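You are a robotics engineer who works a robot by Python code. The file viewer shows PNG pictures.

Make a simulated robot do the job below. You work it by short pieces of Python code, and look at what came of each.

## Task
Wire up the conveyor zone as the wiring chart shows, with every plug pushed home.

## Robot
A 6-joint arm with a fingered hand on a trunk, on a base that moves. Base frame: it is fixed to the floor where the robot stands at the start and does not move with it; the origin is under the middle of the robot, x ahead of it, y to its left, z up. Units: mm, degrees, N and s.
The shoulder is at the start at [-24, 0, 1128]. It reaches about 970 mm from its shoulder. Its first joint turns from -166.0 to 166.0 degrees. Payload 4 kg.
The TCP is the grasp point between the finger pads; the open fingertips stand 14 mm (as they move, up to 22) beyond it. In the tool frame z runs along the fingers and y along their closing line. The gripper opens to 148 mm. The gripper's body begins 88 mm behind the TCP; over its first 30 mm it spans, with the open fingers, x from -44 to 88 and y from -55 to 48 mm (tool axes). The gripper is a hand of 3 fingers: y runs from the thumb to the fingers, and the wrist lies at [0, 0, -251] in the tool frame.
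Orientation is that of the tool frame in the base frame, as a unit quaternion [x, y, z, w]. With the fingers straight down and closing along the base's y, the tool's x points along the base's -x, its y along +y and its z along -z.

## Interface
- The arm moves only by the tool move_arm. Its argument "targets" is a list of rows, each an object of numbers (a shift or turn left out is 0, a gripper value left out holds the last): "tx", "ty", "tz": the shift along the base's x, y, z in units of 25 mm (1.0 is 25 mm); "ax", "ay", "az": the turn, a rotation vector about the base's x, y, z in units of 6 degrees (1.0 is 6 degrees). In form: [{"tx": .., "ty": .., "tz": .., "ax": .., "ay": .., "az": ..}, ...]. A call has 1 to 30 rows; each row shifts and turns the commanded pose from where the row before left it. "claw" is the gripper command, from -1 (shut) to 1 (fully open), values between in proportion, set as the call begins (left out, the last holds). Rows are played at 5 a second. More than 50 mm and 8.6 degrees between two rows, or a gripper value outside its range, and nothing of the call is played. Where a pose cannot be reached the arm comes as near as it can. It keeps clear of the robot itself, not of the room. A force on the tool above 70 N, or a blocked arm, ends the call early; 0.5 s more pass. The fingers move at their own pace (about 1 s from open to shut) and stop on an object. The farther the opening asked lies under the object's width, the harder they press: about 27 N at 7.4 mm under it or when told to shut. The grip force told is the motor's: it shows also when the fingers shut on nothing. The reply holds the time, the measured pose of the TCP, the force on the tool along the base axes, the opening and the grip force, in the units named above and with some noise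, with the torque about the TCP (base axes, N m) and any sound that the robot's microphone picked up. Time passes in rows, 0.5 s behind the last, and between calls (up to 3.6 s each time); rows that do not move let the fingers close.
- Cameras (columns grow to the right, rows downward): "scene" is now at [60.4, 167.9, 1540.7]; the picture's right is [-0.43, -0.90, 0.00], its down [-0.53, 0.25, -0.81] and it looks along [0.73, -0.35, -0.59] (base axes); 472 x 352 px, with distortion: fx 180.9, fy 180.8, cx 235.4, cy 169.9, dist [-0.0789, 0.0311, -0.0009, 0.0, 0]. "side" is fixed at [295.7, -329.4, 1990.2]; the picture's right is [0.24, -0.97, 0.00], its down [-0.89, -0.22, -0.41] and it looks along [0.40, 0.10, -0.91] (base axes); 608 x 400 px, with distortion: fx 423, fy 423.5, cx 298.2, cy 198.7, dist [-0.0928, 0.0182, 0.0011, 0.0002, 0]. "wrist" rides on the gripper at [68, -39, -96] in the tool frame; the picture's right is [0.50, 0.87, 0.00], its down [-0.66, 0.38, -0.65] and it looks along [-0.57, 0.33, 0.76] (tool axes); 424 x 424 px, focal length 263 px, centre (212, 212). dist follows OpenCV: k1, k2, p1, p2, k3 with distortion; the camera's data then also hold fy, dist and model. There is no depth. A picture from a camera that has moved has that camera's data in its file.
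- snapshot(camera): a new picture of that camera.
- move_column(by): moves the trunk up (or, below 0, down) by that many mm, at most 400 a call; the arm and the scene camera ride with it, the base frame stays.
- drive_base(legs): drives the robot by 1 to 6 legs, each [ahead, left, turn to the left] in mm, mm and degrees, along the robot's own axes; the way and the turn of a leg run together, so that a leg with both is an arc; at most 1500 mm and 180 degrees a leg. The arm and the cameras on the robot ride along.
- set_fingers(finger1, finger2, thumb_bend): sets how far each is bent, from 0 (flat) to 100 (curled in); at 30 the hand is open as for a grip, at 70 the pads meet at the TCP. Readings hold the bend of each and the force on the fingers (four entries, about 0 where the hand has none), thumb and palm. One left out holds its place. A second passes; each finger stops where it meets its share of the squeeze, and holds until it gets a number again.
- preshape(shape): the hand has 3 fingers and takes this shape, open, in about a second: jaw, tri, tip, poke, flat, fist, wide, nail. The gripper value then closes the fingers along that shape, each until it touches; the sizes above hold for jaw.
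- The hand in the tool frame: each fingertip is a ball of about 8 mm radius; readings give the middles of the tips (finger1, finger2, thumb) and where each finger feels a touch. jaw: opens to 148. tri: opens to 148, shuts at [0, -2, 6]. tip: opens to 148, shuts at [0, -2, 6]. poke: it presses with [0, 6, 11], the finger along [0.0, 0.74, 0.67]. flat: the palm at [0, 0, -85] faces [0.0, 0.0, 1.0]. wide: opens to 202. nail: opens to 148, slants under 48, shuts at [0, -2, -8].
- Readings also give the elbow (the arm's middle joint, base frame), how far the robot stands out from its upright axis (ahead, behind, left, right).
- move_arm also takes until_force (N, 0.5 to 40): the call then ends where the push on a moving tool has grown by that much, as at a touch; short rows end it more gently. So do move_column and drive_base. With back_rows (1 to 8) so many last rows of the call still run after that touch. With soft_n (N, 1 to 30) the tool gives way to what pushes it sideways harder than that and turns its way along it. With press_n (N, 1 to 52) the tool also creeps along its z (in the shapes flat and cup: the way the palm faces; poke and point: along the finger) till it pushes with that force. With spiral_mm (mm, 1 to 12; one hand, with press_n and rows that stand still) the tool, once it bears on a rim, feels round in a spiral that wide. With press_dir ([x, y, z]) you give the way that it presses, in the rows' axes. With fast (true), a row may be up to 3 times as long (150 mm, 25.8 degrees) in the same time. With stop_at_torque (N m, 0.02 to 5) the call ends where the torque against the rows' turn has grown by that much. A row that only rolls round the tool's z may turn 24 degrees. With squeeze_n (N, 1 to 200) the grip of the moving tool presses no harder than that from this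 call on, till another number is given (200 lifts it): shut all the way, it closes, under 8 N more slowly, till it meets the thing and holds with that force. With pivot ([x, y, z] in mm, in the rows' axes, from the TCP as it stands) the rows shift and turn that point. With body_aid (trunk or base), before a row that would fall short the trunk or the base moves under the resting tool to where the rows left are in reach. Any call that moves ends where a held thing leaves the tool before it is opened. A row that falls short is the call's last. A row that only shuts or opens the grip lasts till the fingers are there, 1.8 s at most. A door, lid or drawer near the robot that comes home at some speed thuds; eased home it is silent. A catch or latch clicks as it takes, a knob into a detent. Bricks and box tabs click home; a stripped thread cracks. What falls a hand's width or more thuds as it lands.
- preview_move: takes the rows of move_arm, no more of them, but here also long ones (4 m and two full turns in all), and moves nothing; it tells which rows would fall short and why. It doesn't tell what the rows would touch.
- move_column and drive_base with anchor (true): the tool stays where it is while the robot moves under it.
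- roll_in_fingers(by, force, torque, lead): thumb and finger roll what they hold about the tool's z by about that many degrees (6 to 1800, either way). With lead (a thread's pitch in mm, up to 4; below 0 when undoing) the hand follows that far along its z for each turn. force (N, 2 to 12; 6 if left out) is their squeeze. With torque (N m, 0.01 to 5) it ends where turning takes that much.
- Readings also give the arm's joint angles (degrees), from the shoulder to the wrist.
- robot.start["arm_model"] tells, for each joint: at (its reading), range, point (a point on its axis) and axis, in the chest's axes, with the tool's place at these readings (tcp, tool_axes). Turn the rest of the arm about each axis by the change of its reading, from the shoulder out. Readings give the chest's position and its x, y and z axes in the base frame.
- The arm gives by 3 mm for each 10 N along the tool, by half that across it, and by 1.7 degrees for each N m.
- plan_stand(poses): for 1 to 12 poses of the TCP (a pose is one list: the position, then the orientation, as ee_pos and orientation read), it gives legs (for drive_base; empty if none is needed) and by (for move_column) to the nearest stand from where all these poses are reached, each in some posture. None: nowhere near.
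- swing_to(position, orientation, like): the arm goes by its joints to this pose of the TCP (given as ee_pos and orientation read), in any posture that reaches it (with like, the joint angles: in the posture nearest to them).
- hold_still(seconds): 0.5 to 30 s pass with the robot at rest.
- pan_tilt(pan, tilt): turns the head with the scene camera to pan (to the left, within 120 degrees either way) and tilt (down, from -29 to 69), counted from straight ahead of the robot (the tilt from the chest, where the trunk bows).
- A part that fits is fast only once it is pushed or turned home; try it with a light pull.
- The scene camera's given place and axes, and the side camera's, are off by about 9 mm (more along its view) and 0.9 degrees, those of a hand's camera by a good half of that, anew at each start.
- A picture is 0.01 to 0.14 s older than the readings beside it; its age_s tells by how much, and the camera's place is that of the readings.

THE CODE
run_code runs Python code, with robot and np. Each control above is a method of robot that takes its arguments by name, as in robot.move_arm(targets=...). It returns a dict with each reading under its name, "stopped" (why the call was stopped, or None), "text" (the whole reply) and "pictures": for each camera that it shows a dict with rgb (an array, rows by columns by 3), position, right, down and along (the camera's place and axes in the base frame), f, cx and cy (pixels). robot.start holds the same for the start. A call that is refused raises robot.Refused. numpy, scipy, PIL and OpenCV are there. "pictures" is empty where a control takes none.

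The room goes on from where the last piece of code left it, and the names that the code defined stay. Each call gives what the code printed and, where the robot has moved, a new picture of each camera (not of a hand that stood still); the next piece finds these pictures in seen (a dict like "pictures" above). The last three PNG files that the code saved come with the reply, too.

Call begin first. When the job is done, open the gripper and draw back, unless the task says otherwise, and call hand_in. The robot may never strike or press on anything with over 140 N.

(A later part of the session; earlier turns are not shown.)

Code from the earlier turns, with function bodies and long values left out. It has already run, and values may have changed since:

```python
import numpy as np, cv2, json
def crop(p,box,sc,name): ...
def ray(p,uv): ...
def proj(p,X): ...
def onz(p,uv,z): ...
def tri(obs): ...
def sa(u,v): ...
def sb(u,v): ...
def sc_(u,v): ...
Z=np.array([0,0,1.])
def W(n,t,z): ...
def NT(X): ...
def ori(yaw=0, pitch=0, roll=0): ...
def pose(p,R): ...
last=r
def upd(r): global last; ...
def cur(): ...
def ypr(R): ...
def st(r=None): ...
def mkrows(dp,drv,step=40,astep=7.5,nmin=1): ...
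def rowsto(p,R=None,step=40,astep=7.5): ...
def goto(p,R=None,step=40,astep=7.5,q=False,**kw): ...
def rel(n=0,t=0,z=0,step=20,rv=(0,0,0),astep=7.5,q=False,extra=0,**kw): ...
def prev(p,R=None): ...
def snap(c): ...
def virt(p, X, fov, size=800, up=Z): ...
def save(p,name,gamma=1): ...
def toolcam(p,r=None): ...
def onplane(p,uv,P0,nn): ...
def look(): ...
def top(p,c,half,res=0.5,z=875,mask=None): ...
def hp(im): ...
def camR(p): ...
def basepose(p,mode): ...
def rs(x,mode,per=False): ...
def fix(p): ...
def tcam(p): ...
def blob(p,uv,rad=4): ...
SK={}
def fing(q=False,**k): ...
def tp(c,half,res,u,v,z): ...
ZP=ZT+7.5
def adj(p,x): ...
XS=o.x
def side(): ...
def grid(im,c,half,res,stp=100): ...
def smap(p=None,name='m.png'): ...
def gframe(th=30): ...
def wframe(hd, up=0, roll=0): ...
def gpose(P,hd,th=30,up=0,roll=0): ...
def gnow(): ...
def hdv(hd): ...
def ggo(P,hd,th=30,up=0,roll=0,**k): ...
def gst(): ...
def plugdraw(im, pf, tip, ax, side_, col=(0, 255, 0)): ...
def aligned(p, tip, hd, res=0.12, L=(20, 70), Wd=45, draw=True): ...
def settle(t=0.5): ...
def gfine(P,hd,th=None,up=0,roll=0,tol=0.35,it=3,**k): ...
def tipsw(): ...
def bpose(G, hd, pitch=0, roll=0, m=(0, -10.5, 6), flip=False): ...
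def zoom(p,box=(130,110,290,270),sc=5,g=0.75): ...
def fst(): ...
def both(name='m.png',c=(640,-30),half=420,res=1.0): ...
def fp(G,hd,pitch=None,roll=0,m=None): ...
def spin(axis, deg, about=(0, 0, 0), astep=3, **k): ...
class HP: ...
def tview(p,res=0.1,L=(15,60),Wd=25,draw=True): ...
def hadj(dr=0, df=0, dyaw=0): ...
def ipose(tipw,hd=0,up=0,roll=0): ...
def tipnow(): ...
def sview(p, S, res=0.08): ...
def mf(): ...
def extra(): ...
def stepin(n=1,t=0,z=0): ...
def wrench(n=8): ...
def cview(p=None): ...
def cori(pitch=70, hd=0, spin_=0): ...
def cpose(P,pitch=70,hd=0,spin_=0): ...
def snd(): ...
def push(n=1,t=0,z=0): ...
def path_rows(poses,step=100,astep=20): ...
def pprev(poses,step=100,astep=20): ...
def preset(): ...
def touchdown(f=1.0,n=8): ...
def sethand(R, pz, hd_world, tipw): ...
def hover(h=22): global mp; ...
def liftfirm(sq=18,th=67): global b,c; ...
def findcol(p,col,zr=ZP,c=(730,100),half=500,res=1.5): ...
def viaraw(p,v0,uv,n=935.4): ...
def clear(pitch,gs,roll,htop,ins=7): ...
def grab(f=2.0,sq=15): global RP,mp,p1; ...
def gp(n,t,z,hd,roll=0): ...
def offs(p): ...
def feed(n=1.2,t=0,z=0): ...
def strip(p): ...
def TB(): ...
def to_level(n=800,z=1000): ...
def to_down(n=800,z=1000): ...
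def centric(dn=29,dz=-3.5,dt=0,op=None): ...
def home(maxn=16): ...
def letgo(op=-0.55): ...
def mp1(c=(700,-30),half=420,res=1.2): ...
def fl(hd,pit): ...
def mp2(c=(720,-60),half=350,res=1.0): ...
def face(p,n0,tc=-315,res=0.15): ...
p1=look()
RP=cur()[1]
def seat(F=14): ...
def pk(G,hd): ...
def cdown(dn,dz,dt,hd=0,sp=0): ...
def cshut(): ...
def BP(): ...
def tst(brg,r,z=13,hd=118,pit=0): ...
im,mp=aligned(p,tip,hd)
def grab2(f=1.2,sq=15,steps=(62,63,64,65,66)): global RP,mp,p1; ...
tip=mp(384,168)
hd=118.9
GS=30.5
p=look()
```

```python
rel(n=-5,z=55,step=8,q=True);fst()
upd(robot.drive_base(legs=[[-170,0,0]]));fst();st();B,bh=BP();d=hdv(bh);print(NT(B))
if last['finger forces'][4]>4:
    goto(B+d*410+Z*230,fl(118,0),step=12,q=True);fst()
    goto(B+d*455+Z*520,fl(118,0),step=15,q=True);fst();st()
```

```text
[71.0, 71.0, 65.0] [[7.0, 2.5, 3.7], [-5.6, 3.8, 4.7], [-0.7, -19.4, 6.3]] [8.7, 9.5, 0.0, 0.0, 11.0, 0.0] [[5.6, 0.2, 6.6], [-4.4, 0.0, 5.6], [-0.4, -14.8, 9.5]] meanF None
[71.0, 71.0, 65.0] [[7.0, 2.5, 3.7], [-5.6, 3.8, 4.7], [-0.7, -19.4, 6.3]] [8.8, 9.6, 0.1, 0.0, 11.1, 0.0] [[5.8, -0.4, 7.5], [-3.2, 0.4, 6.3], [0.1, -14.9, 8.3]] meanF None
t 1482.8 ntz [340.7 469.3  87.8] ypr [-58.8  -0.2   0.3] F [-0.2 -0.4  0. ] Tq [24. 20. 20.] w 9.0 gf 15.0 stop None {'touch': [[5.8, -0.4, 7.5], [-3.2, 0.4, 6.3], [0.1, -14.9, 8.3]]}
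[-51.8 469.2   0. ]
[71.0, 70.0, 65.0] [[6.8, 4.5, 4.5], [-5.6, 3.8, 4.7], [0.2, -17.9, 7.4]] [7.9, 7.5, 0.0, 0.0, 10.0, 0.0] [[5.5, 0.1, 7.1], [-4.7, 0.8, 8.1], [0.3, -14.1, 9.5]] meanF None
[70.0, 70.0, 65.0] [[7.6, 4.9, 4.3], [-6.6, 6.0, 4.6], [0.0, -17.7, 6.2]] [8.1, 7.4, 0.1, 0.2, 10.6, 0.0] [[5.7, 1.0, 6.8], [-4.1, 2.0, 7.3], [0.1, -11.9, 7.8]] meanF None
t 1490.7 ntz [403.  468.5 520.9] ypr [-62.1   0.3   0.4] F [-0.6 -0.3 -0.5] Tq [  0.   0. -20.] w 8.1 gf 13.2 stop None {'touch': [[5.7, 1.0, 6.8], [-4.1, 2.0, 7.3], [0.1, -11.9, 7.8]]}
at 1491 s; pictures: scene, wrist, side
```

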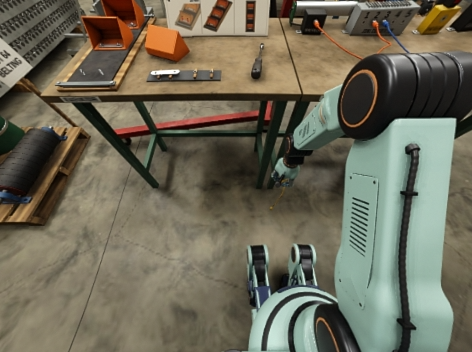

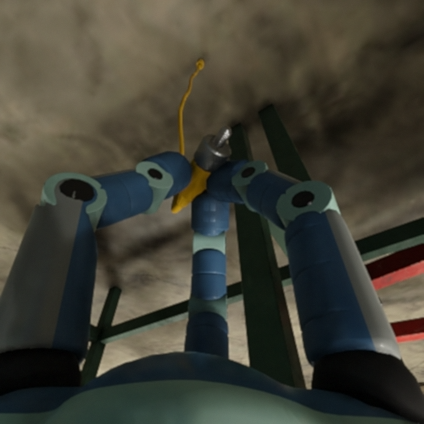

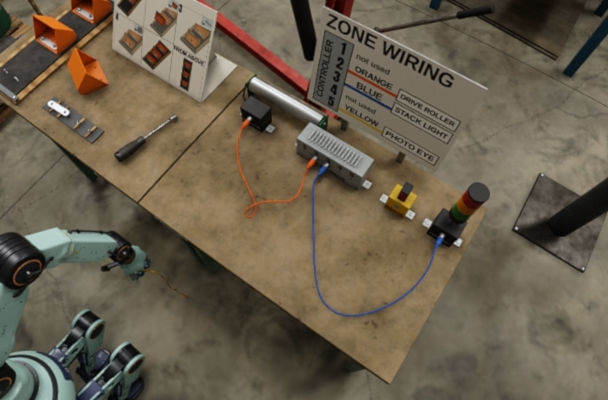

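```python
goto(B+d*450+Z*790,fl(118,0),step=15,q=True);fst()
upd(robot.move_column(by=300));fst();st()
pprev([(B+d*490+Z*1200,fl(30,0)),(B+d*540+Z*1440,fl(10,55))])
if last['finger forces'][4]>4:
    goto(B+d*490+Z*1200,fl(30,0),step=12,astep=5,q=True);fst()
    goto(B+d*540+Z*1440,fl(10,55),step=14,astep=3.5,q=True);fst();st();print(last['joint angles'])
```

```text
[70.0, 70.0, 65.0] [[7.6, 4.9, 4.3], [-5.4, 6.1, 6.0], [0.0, -17.7, 6.2]] [8.3, 7.6, 0.0, 0.1, 10.8, 0.0] [[6.1, 1.3, 7.7], [-3.6, 1.8, 8.6], [-0.3, -11.7, 8.1]] meanF None
[70.0, 70.0, 65.0] [[7.6, 4.9, 4.3], [-5.4, 6.1, 6.0], [0.0, -17.7, 6.2]] [8.3, 7.5, 0.0, 0.0, 10.9, 0.0] [[5.7, 2.3, 7.4], [-4.1, 2.2, 8.9], [0.1, -12.6, 8.2]] meanF None
t 1501.0 ntz [ 398.   473.2 1089.4] ypr [-62.2  -0.1  -0.1] F [ 0.7 -0.4 -1.2] Tq [ 12. -60.  30.] w 7.7 gf 13.0 stop None {'touch': [[5.7, 2.3, 7.4], [-4.1, 2.2, 8.9], [0.1, -12.6, 8.2]]}
8 every row is in reach
[70.0, 70.0, 65.0] [[7.6, 4.9, 4.3], [-5.4, 6.1, 6.0], [0.2, -15.9, 5.8]] [8.4, 7.6, 0.0, 0.1, 11.0, 0.0] [[6.0, 2.5, 8.7], [-3.3, 1.4, 8.9], [-0.4, -12.1, 7.8]] meanF None
[70.0, 70.0, 65.0] [[7.6, 4.9, 4.3], [-5.4, 6.1, 6.0], [0.2, -15.9, 5.8]] [8.3, 7.8, 0.0, 0.0, 11.2, 0.1] [[6.3, 2.3, 9.2], [-5.1, 2.2, 9.3], [0.5, -11.7, 8.2]] meanF None
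t 1509.5 ntz [ 488.1  471.2 1439.8] ypr [-170.   -54.7    0.4] F [ 0.4 -0.1 -0.7] Tq [ 26. -11.   0.] w 7.5 gf 13.1 stop None {'touch': [[6.3, 2.3, 9.2], [-5.1, 2.2, 9.3], [0.5, -11.7, 8.2]]}
[6.2, -10.2, 0.0, 92.0, 20.2, 40.6, 65.3]
at 1510 s; pictures: scene, wrist, side
```

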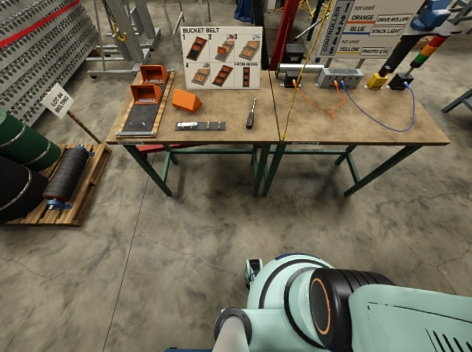

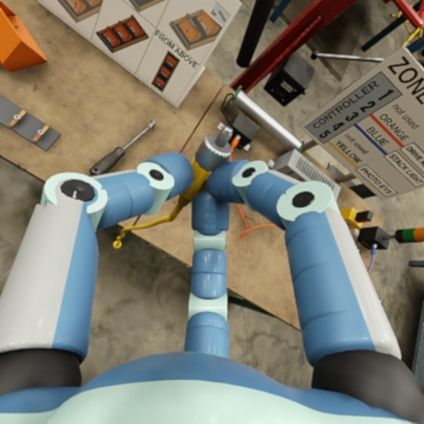

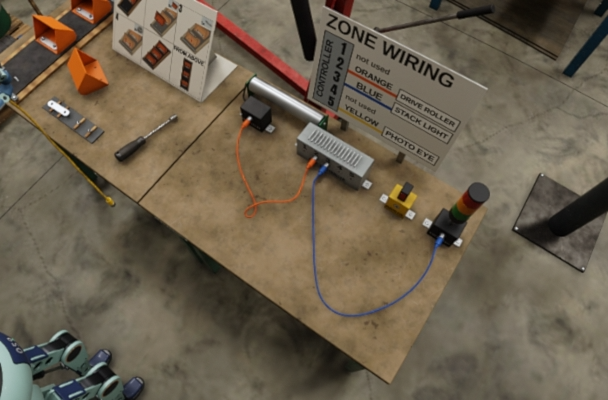

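```python
X,e=tri([(adj(seen['side'],XS),(113,205)),(seen['scene'],(283,147))]);print(NT(X),e)
dz=max(0,925-X[2])
goto(B+d*560+Z*(1450+dz),fl(10,92),step=14,astep=5,q=True);fst()
upd(robot.drive_base(legs=[[130,-120,0],[140,-440,0]]));fst();st();B,bh=BP();print(NT(B),bh)
```

```text
[480.9 476.1 901.8] [9.4 9.4]
[70.0, 70.0, 65.0] [[7.6, 4.9, 4.3], [-5.4, 6.1, 6.0], [0.2, -15.9, 5.8]] [8.0, 7.2, 0.1, 0.0, 10.7, 0.1] [[6.1, 0.7, 7.7], [-5.3, 1.5, 9.0], [-0.6, -12.0, 7.7]] meanF None
[70.0, 70.0, 65.0] [[7.6, 4.9, 4.3], [-5.4, 6.1, 6.0], [0.2, -15.9, 5.8]] [8.1, 7.3, 0.0, 0.0, 10.8, 0.1] [[5.3, 0.2, 8.0], [-4.6, 1.8, 9.2], [0.2, -11.3, 8.5]] meanF None
t 1517.6 ntz [ 780.6  -90.3 1474.7] ypr [-170.   -92.2   -0.3] F [ 0.5 -0.4 -0.5] Tq [-9. -4. 10.] w 7.2 gf 12.7 stop None {'touch': [[5.3, 0.2, 8.0], [-4.6, 1.8, 9.2], [0.2, -11.3, 8.5]]}
[223.3 -88.    0. ] 0.3000000000000007
at 1518 s; pictures: scene, wrist, side
```

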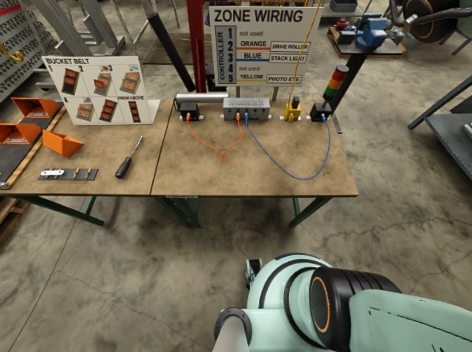

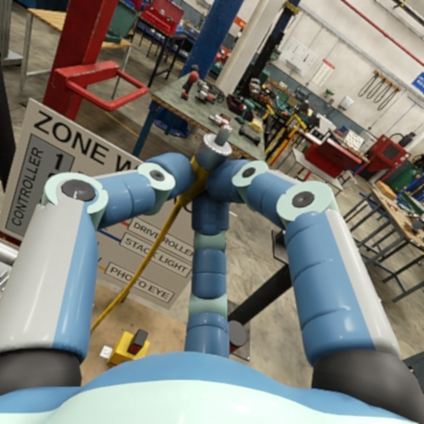

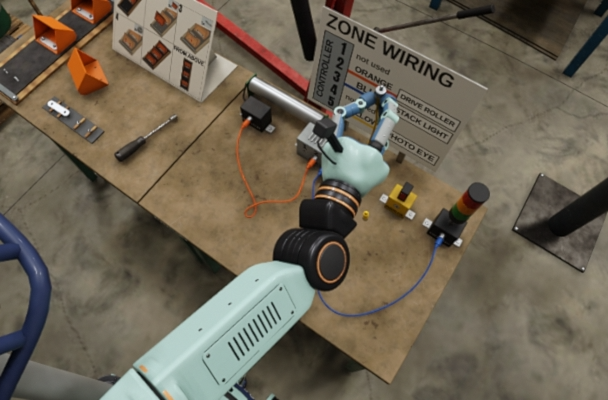

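```python
upd(robot.pan_tilt(pan=-5,tilt=48))
w1=[((875,-10,1440),90),((875,-10,1412),90),((845,-10,1370),85),((790,-12,1358),80),((735,-15,1345),75)]
w2=[((680,-40,1270),60),((645,-110,1180),45),((665,-185,1100),25),((745,-220,1020),8),((825,-215,940),0)]
pprev([(W(*w),fl(10,pt)) for w,pt in w1]+[(W(*w),fl(0,pt)) for w,pt in w2])
ims=[]
for i,(w,pt) in enumerate(w1):
    goto(W(*w),fl(10,pt),step=8,astep=2,q=True)
    if i==0:settle(1.5)
    if i>0:ims.append(mp2()[:,100:550])
save(np.hstack(ims),'m.png');fst()
```

```text
15 would fall short: row 4, 7, 8, 9, 10, 11, 12, 13, 14, 15 (row 4: joint 4 at its end (1 is at the shoulder); short by 44.0 mm and 4.0 degrees; another posture of the arm reaches the last pose; with body_aid the robot looks for a place from which the rows are in reach)
[70.0, 70.0, 65.0] [[7.6, 4.9, 4.3], [-5.4, 6.1, 6.0], [0.9, -16.3, 5.2]] [8.2, 7.7, 0.1, 0.0, 11.2, 0.1] [[5.5, 1.2, 9.1], [-4.2, 1.8, 9.6], [0.2, -11.2, 8.3]] meanF None
at 1538 s; pictures: scene, wrist, side, m.png
```

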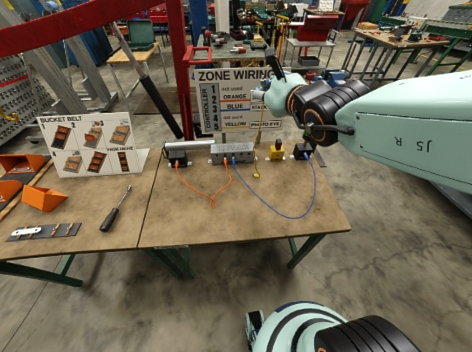

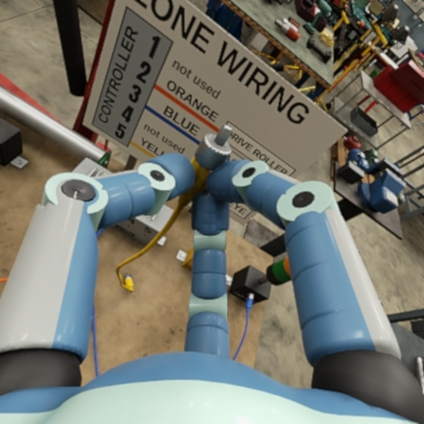

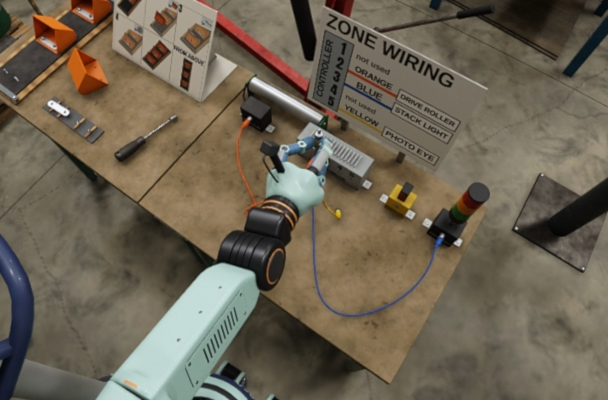

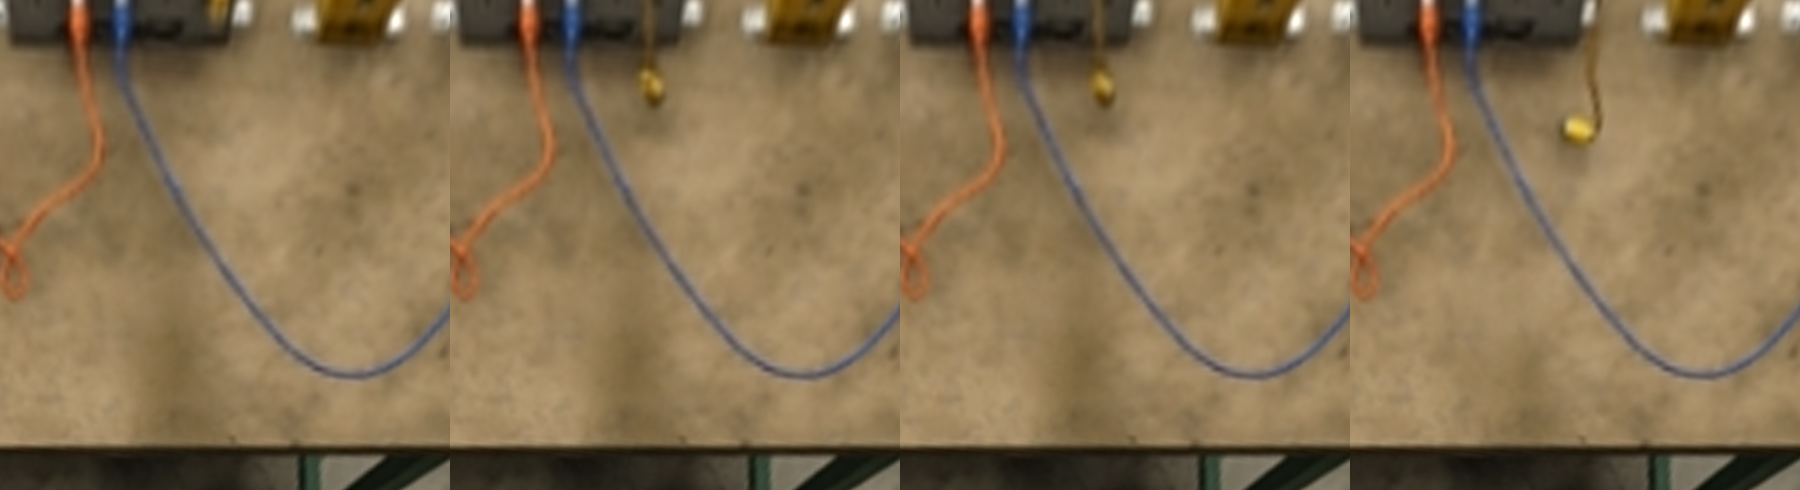

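```python
st();print(last['joint angles'])
P0,R0=cur()
for yaw in(0,10,25,40,-15):
    pprev([(W(735,-15,1340),fl(yaw,70)),(W(680,-40,1270),fl(yaw,45)),(W(645,-110,1180),fl(yaw,20)),(W(745,-220,1020),fl(0,0))],60,8)
```

```text
t 1537.4 ntz [ 735.6  -15.8 1345.3] ypr [-169.5  -74.6   -0.2] F [ 0.4  0.1 -0.4] Tq [ 4. -9. 10.] w 6.9 gf 13.7 stop None {'touch': [[5.5, 1.2, 9.1], [-4.2, 1.8, 9.6], [0.2, -11.2, 8.3]]}
[-6.3, -16.9, 0.0, 127.3, 160.9, 11.0, -72.7]
14 would fall short: row 1, 2, 3, 4, 7, 8, 9, 10, 11, 12, 13, 14 (row 1: joint 4 at its end (1 is at the shoulder); short by 3.0 mm and 6.0 degrees; another posture of the arm reaches the last pose; with body_aid the robot looks for a place from which the rows are in reach)
13 would fall short: row 2, 3, 4, 5, 6, 7, 8, 9, 10 (row 2: the arm can't take that pose from this posture; short by 17.0 mm and 5.0 degrees; another posture of the arm reaches the last pose; with body_aid the robot looks for a place from which the rows are in reach)
14 every row is in reach
18 every row is in reach
16 would fall short: row 1, 2, 3, 4, 5, 6, 7, 8, 9, 12, 13, 14, 15, 16 (row 1: joint 4 at its end (1 is at the shoulder); short by 2.0 mm and 6.0 degrees; another posture of the arm reaches the last pose; with body_aid the robot looks for a place from which the rows are in reach)
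at 1540 s; pictures: scene, wrist, side
```

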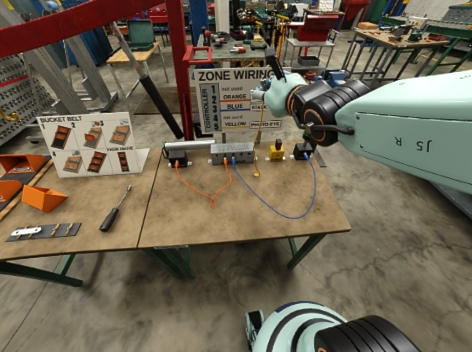

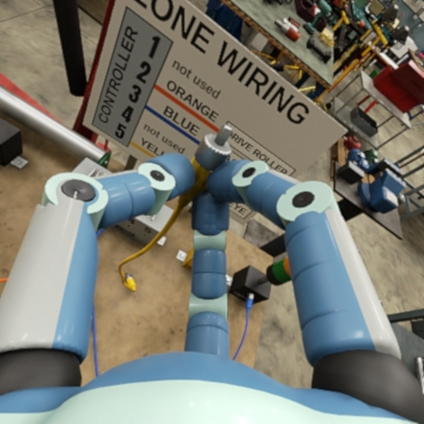

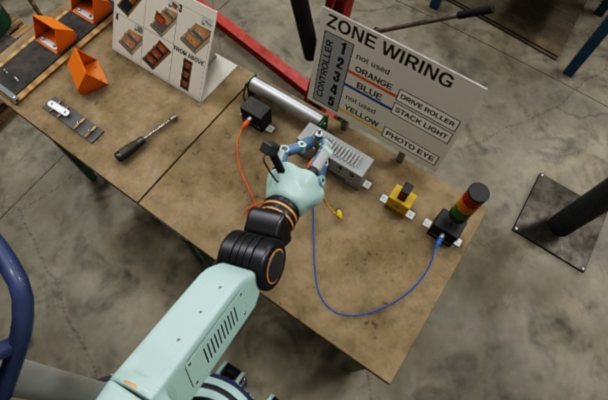

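```python
w2=[((735,-15,1340),40,70),((700,-12,1295),40,55),((660,-20,1245),38,40),((640,-70,1185),30,25)]
pprev([(W(*w),fl(yw_,pt)) for w,yw_,pt in w2]+[(W(665,-185,1060),fl(10,8)),(W(825,-215,940),fl(0,0))],60,8)
ims=[]
for i,(w,yw_,pt) in enumerate(w2):
    goto(W(*w),fl(yw_,pt),step=10,astep=3,q=True);print(last['joint angles']);ims.append(mp2()[:,100:550])
save(np.hstack(ims),'m.png');fst()
```

```text
19 every row is in reach
[13.4, -8.1, 0.0, 116.6, 85.2, 49.2, -15.3]
[10.5, -11.0, 0.0, 117.2, 62.6, 46.0, 3.2]
[5.7, -12.5, 0.0, 119.1, 40.3, 44.1, 22.9]
[6.4, -9.0, 0.0, 119.7, 21.4, 45.3, 41.4]
[70.0, 70.0, 65.0] [[7.6, 4.9, 4.3], [-5.4, 6.1, 6.0], [-0.5, -14.6, 4.6]] [8.4, 7.1, 0.1, 0.1, 10.9, 0.0] [[5.9, 0.0, 10.1], [-5.2, 2.3, 10.3], [0.2, -11.2, 8.0]] meanF None
at 1550 s; pictures: scene, wrist, side, m.png
```

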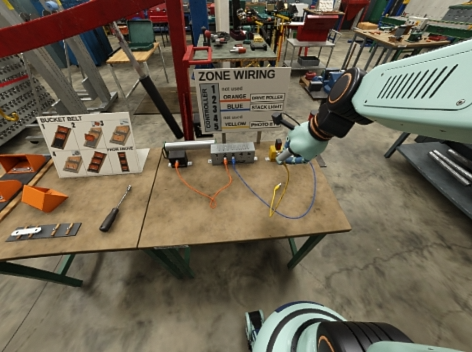

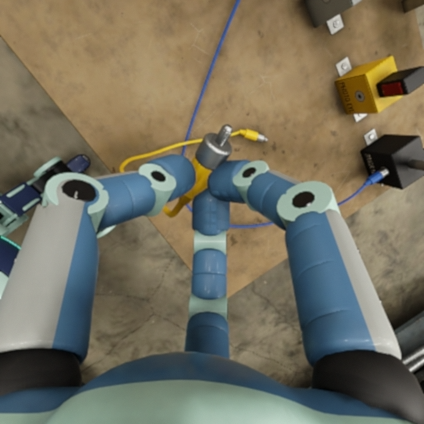

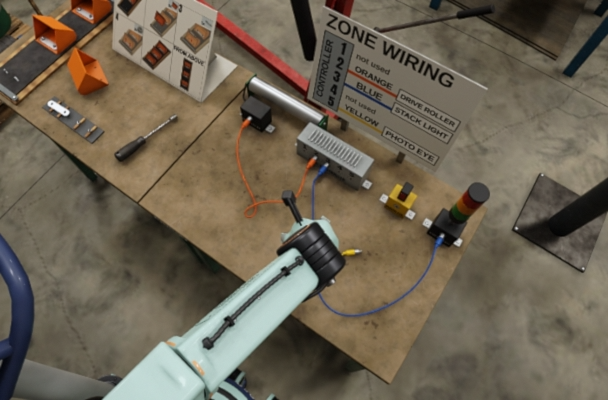

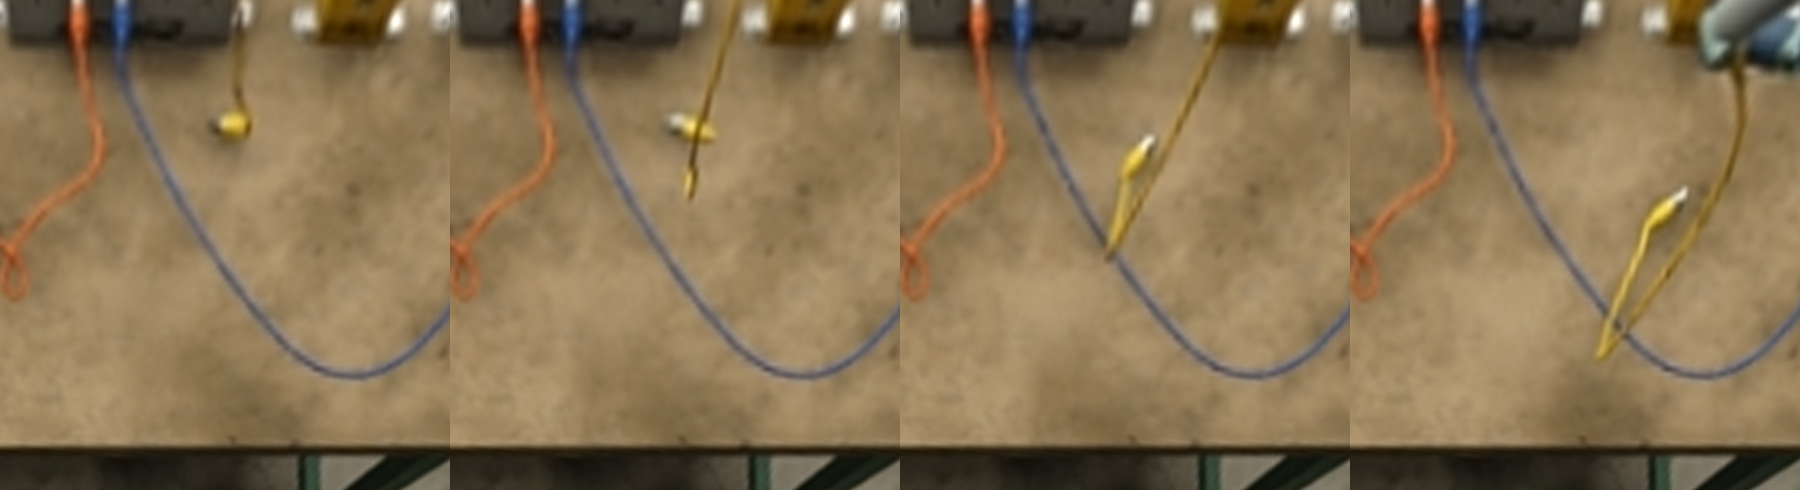

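```python
ims=[]
for w,yw_,pt in[((690,-20,1100),15,10),((790,-20,1000),0,0),((825,-25,900),0,0)]:
    goto(W(*w),fl(yw_,pt),step=14,astep=4,q=True);ims.append(mp2()[:,100:650]);fst()
goto(W(828,-25,884),fl(0,0),step=6,q=True)
rel(z=-14,step=1.5,until_force=2.5);fst()
fing(thumb_bend=62);fing(finger1=69,finger2=69,thumb_bend=59)
rel(z=30,step=5,q=True);settle()
tip=W(858,-14,ZP);hd=0
p=fix(look());im,mp=aligned(p,tip,hd);save(im,'a.png');ims.append(mp2()[:,100:650]);save(np.vstack([np.hstack(ims[:2]),np.hstack(ims[2:])]),'m.png')
```

```text
[70.0, 70.0, 65.0] [[7.2, 6.1, 5.4], [-5.4, 6.1, 6.0], [-0.5, -14.6, 4.6]] [8.5, 7.2, 0.1, 0.0, 10.9, 0.1] [[6.0, 0.7, 10.3], [-4.0, 1.6, 10.3], [0.0, -11.4, 7.7]] meanF None
[70.0, 70.0, 65.0] [[7.2, 6.1, 5.4], [-5.4, 6.1, 6.0], [-0.5, -14.6, 4.6]] [8.4, 7.2, 0.0, 0.0, 10.9, 0.1] [[6.6, 0.9, 9.7], [-4.9, 1.6, 11.5], [-0.3, -11.5, 8.4]] meanF None
[70.0, 70.0, 65.0] [[7.2, 6.1, 5.4], [-5.4, 6.1, 6.0], [-0.5, -14.6, 4.6]] [8.4, 7.2, 0.0, 0.0, 10.8, 0.0] [[6.5, 1.7, 10.5], [-4.7, 1.7, 11.6], [-0.5, -10.5, 8.2]] meanF None
t 1560.8 ntz [828.9 -25.5 879.8] ypr [180.    0.2   0. ] F [0.2 0.6 1. ] Tq [  7. -19.   0.] w 5.7 gf 13.3 stop stopped in row 6: the force on the tool changed by as much as was asked; the commanded pose now lies on the row's line, as far along as the tool got {'touch': [[5.7, 2.1, 11.4], [-4.6, 1.9, 10.6], [0.0, -9.8, 6.5]]}
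[70.0, 70.0, 65.0] [[7.2, 6.1, 5.4], [-5.4, 6.1, 6.0], [-0.2, -14.5, 5.1]] [7.9, 7.2, 0.0, 0.0, 11.8, 0.1] [[5.7, 2.1, 11.4], [-4.6, 1.9, 10.6], [0.0, -9.8, 6.5]] meanF None
{'thumb_bend': 62} [72.0, 71.0, 62.0] [[7.2, 0.5, 4.3], [-6.5, 0.5, 4.4], [0.1, -20.8, 3.7]] d 22.5 [4.9, 0.0, 0.1, 0.2, 2.0, 0.0] 3.7
{'finger1': 69, 'finger2': 69, 'thumb_bend': 59} [69.0, 69.0, 59.0] [[7.2, 4.0, 5.6], [-7.1, 4.5, 5.7], [-0.7, -28.2, 4.7]] d 33.2 [0.1, 0.1, 0.0, 0.0, 0.0, 0.0] 0.1
at 1567 s; pictures: scene, wrist, side, a.png, m.png
```

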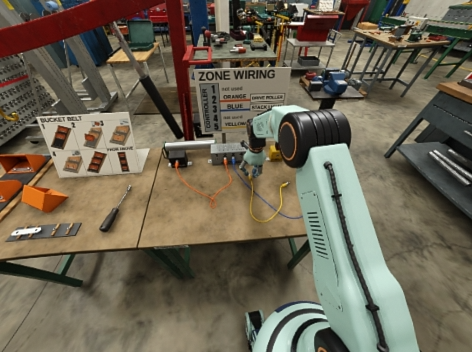

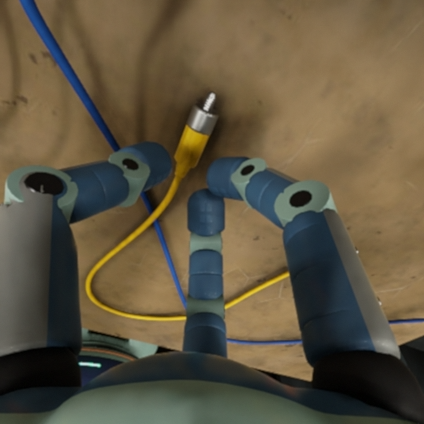

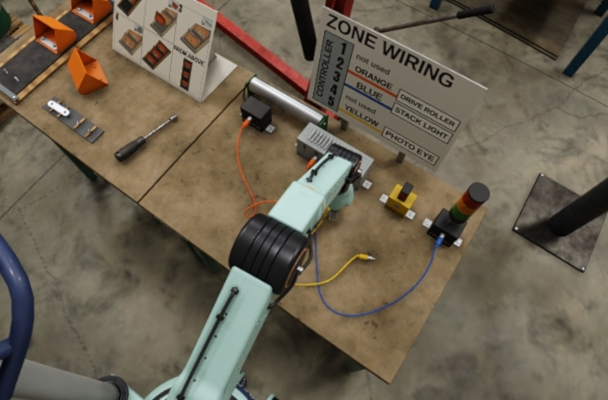

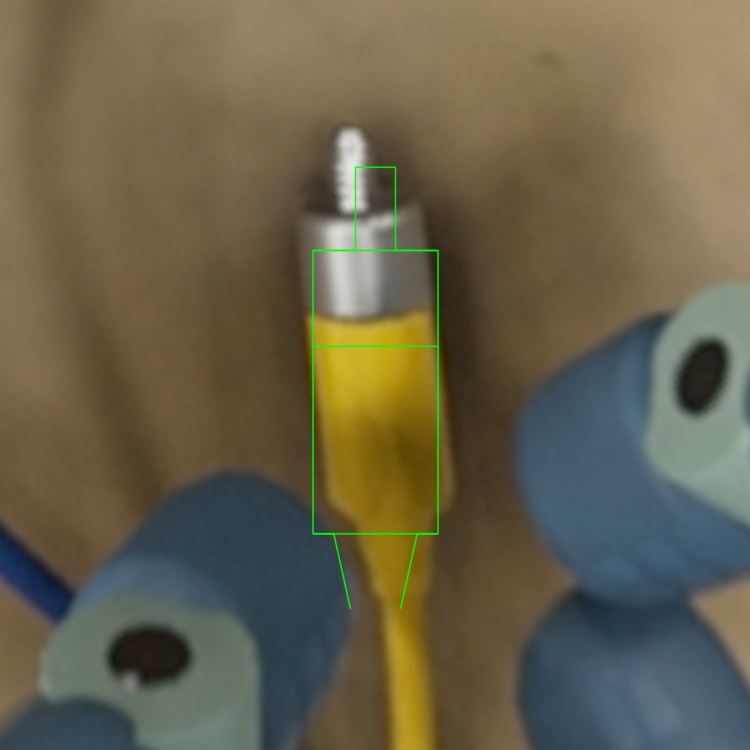

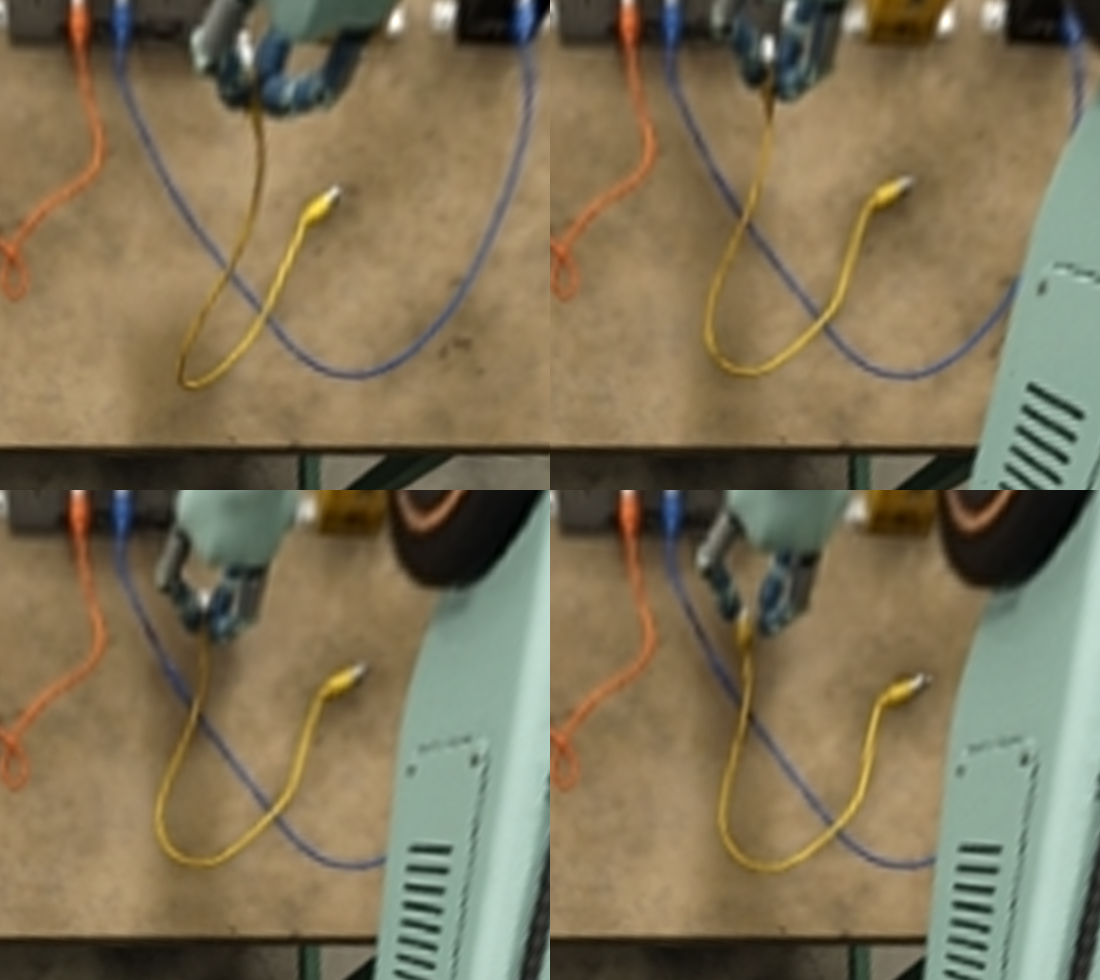

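```python
tipy2=mp(350,127);print(NT(tipy2))
rel(n=-20,z=50,step=15,q=True)
obs=[]
for P_,R_ in[(W(845,-170,950),fl(10,25)),(W(850,-190,935),fl(0,50)),(W(845,-200,938),fl(0,70))]:
    goto(P_,R_,step=15,astep=4,q=True);settle();obs.append(fix(look()));c_=NT(obs[-1]['position']);print(last['stopped'],c_,(c_[2]-910.6)/(934-c_[0]),last['joint angles'])
save(np.hstack([face(o,934.0,-169) for o in obs]),'b.png')
```

```text
[862.8 -11.  868.8]
None [ 858.8 -129.1 1076.1] 2.200306464828783 [10.5, 36.6, 0.0, 95.6, 26.7, 20.6, 46.7]
None [ 815.1 -154.7 1056.5] 1.2272716198974378 [12.9, 38.5, 0.0, 112.5, 155.9, 27.6, -75.7]
None [ 769.2 -165.1 1039.2] 0.7807803099341616 [15.2, 46.4, 0.0, 118.4, 163.9, 60.9, -85.8]
at 1578 s; pictures: scene, wrist, side, b.png
```

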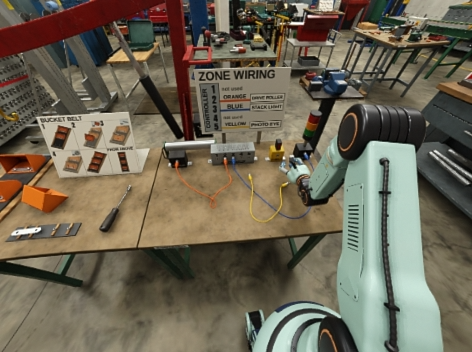

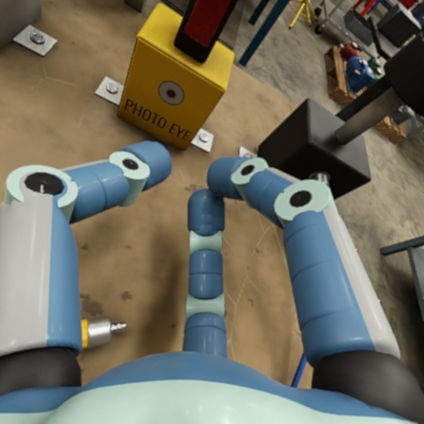

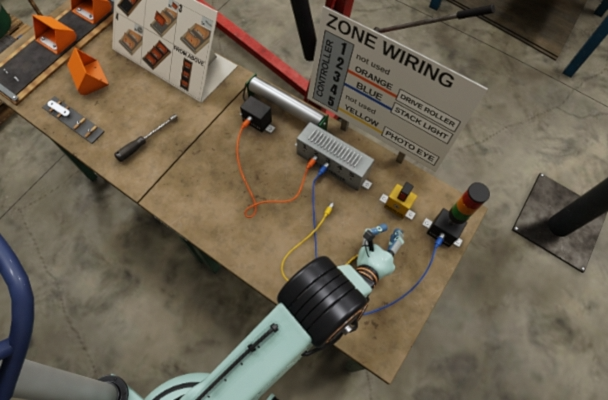

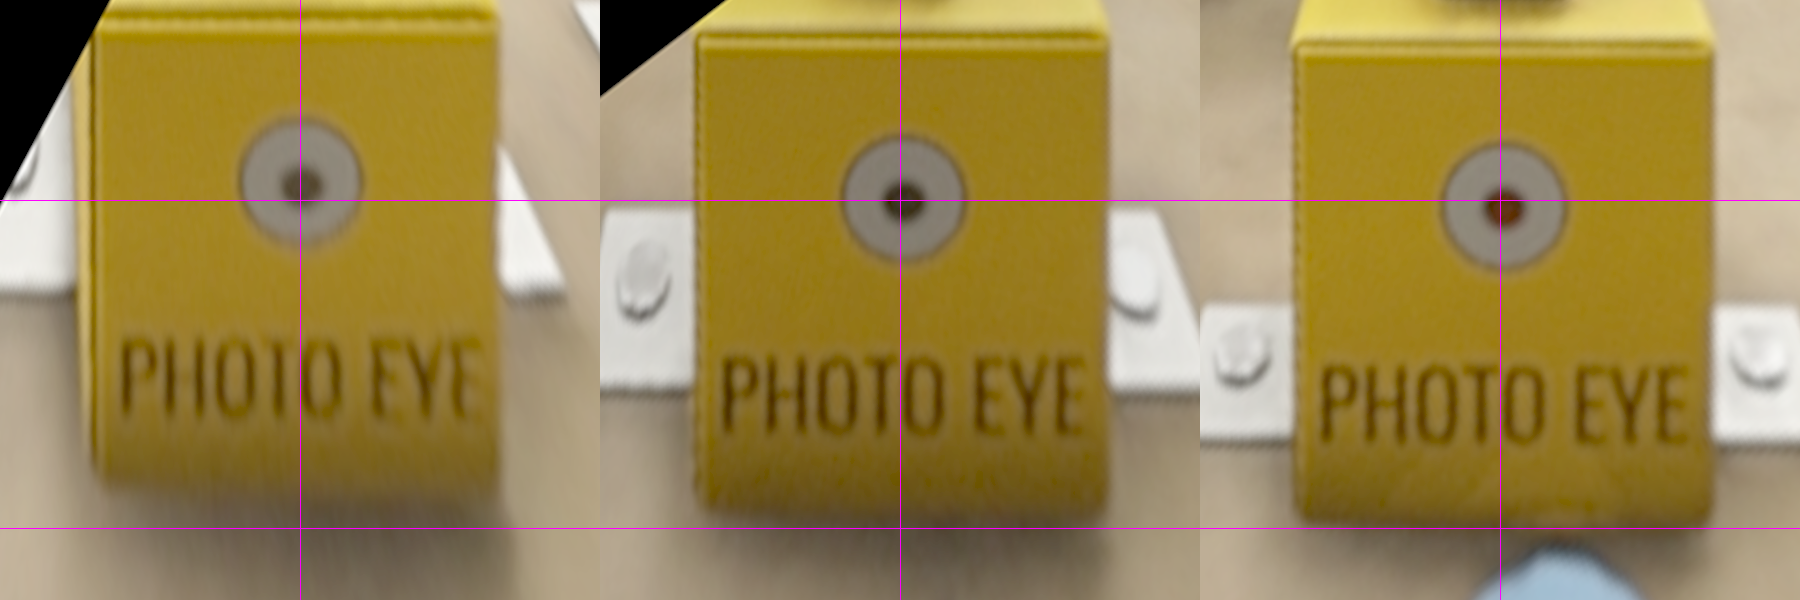

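```python
SK['eye']=W(934.8,-169.6,910.6);S=SK['eye']
goto(W(830,-185,960),fl(12,52),step=15,astep=4,q=True)
goto(W(820,-170,970),fl(15,20),step=15,astep=3,q=True);print(last['joint angles'])
goto(W(790,-160,970),fl(0,5),step=15,astep=4,q=True);print(last['joint angles'])
PIT=25;ROLL=4;GS=31;YO=5;hd=-66;tip=W(792,-190,ZP)
pprev([pk(tip-hdv(hd)*GS+Z*70,hd),pk(tip-hdv(hd)*GS,hd),pk(tip-hdv(hd)*GS+Z*20,hd),pk(W(860,-170,900),-20),pk(W(905,-170,910),0)],40,8)
upd(robot.preshape(shape='jaw'));upd(robot.move_arm(targets=[dict(tx=0.)]*3,claw=-0.5));preset()
goto(*pk(tip-hdv(hd)*GS+Z*50,hd),step=15,astep=4,q=True);settle();print(last['joint angles'])
p=fix(look());im,mp=aligned(p,tip,hd);save(im,'a.png')
```

```text
[11.4, 33.6, 0.0, 95.8, 20.6, 28.7, 47.5]
[7.5, 35.3, 0.0, 89.2, 1.9, 45.0, 81.5]
21 would fall short: row 9, 10, 11 (row 9: joint 6 at its end (1 is at the shoulder); short by 4.0 mm and 7.0 degrees; another posture of the arm reaches the last pose; with body_aid the robot looks for a place from which the rows are in reach)
{'finger1': 71, 'finger2': 71, 'thumb_bend': 60} [70.0, 70.0, 60.0] [[7.5, 3.5, 4.7], [-7.2, 2.7, 5.3], [-0.3, -26.6, 6.3]] d 31.1 [0.0, 0.1, 0.0, 0.0, 0.0, 0.0] 0.2
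[1.1, 33.3, 0.0, 104.9, -36.9, 25.5, 172.2]
at 1595 s; pictures: scene, wrist, side, a.png
```

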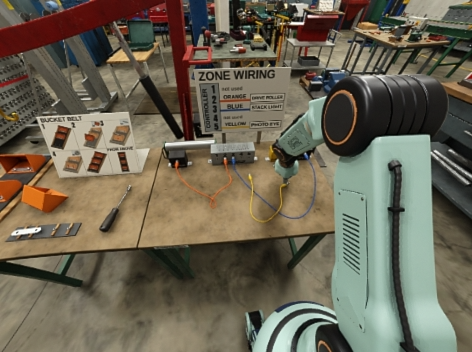

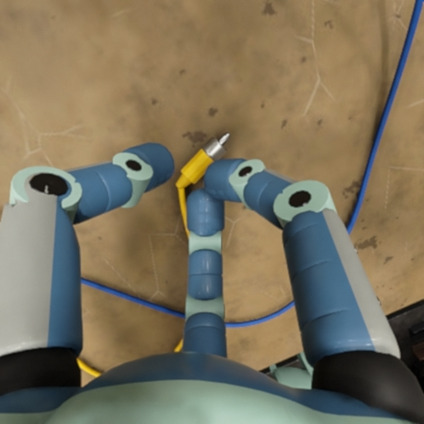

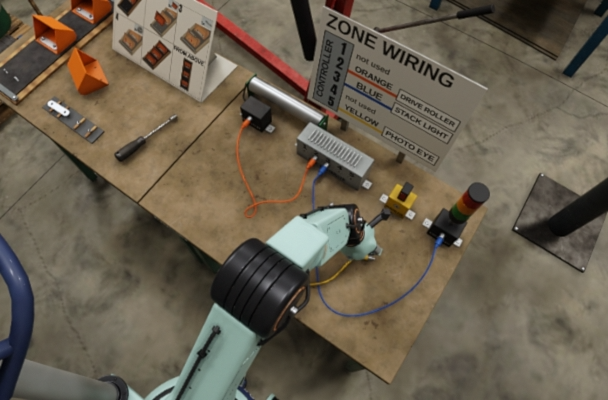

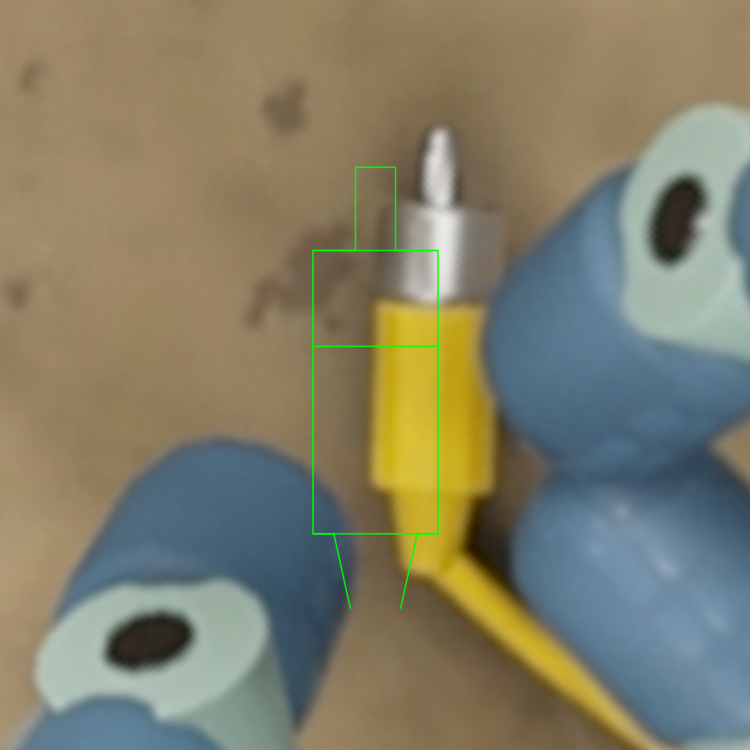

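```python
tip=mp(439,126);hd=-67.3;print(NT(tip))
rel(z=30,step=15,q=True)
upd(robot.drive_base(legs=[[0,110,0]]));print(TB())
pprev([pk(tip-hdv(hd)*GS+Z*60,hd),pk(tip-hdv(hd)*GS-Z*2,hd),pk(tip-hdv(hd)*GS+Z*20,hd),pk(W(860,-170,900),-20),pk(W(912,-170,910),0)],40,8)
goto(*pk(tip-hdv(hd)*GS+Z*50,hd),step=15,astep=4,q=True);hover(18)
```

```text
[ 787.  -197.6  868.8]
20.722641178803876
16 would fall short: row 4, 5 (row 4: joint 6 at its end (1 is at the shoulder); short by 31.0 mm and 4.0 degrees; another posture of the arm reaches the last pose; with body_aid the robot looks for a place from which the rows are in reach)
[[ 769.5 -157.2  924. ]
 [ 763.7 -145.1  917.9]
 [ 792.2 -136.   921.4]] [11.1, 35.2, 0.0, 103.3, -36.7, 22.8, 171.8] None
at 1601 s; pictures: scene, wrist, side, a.png
```

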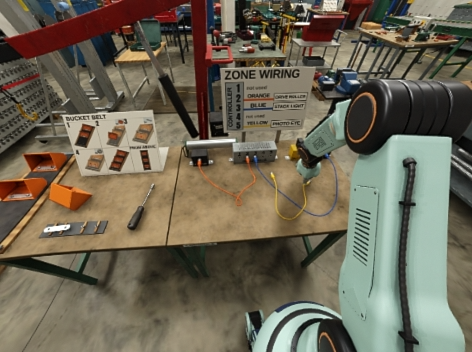

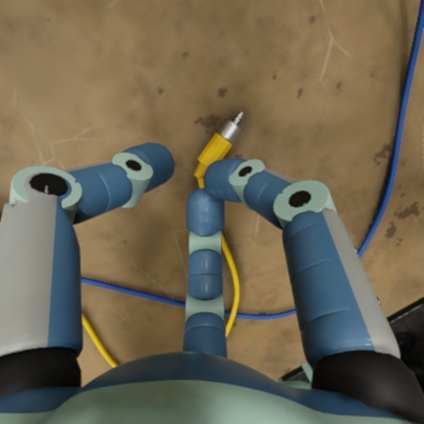

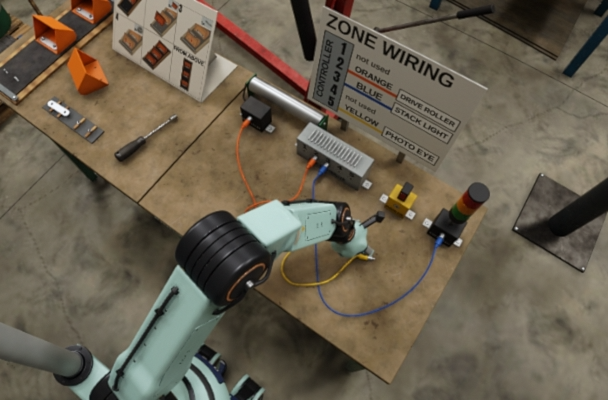

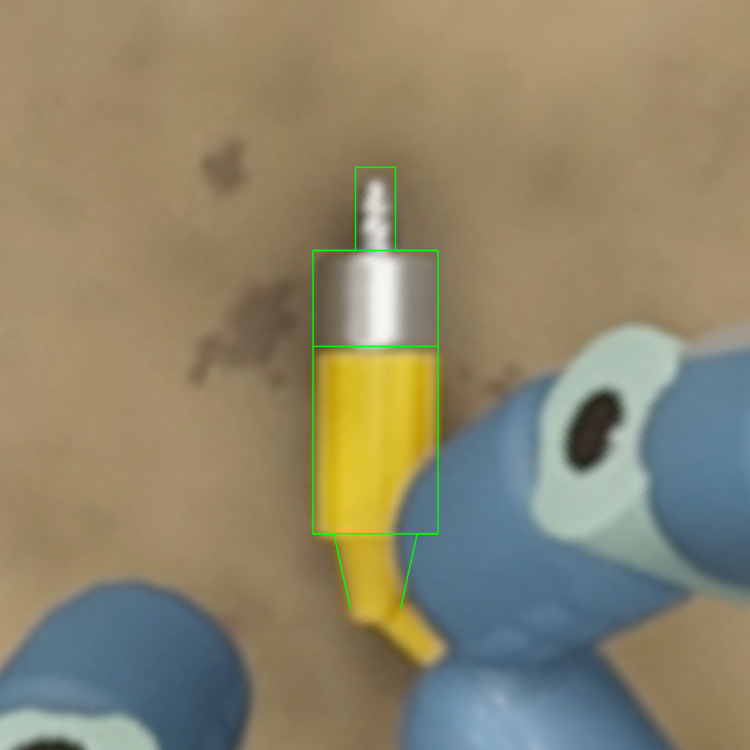

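```python
goto(*pk(tip-hdv(hd)*GS+Z*220,-40),step=25,astep=5,q=True)
upd(robot.move_column(by=-150));st()
pprev([pk(tip-hdv(hd)*GS+Z*60,hd),pk(tip-hdv(hd)*GS-Z*2,hd),pk(tip-hdv(hd)*GS-Z*2,hd-4),pk(tip-hdv(hd)*GS+Z*20,hd),pk(W(860,-170,900),-20),pk(W(912,-170,910),0)],40,8)
goto(*pk(tip-hdv(hd)*GS+Z*50,hd),step=15,astep=4,q=True);print(last['joint angles']);hover(18)
```

```text
t 1605.6 ntz [ 766.  -178.2  945.5] ypr [144.8 -25.   -3.8] F [ 0.1 -0.6  0.2] Tq [15. 17.  0.] w 15.8 gf 0.0 stop None {}
17 every row is in reach
[12.8, 18.4, 0.0, 94.6, -22.8, 38.8, 156.9]
[[ 764.4 -182.7  889.5]
 [ 759.5 -170.6  882.8]
 [ 788.3 -163.   886.9]] [12.9, 21.0, 0.0, 96.1, -25.3, 35.1, 160.2] None
at 1610 s; pictures: scene, wrist, side, a.png
```

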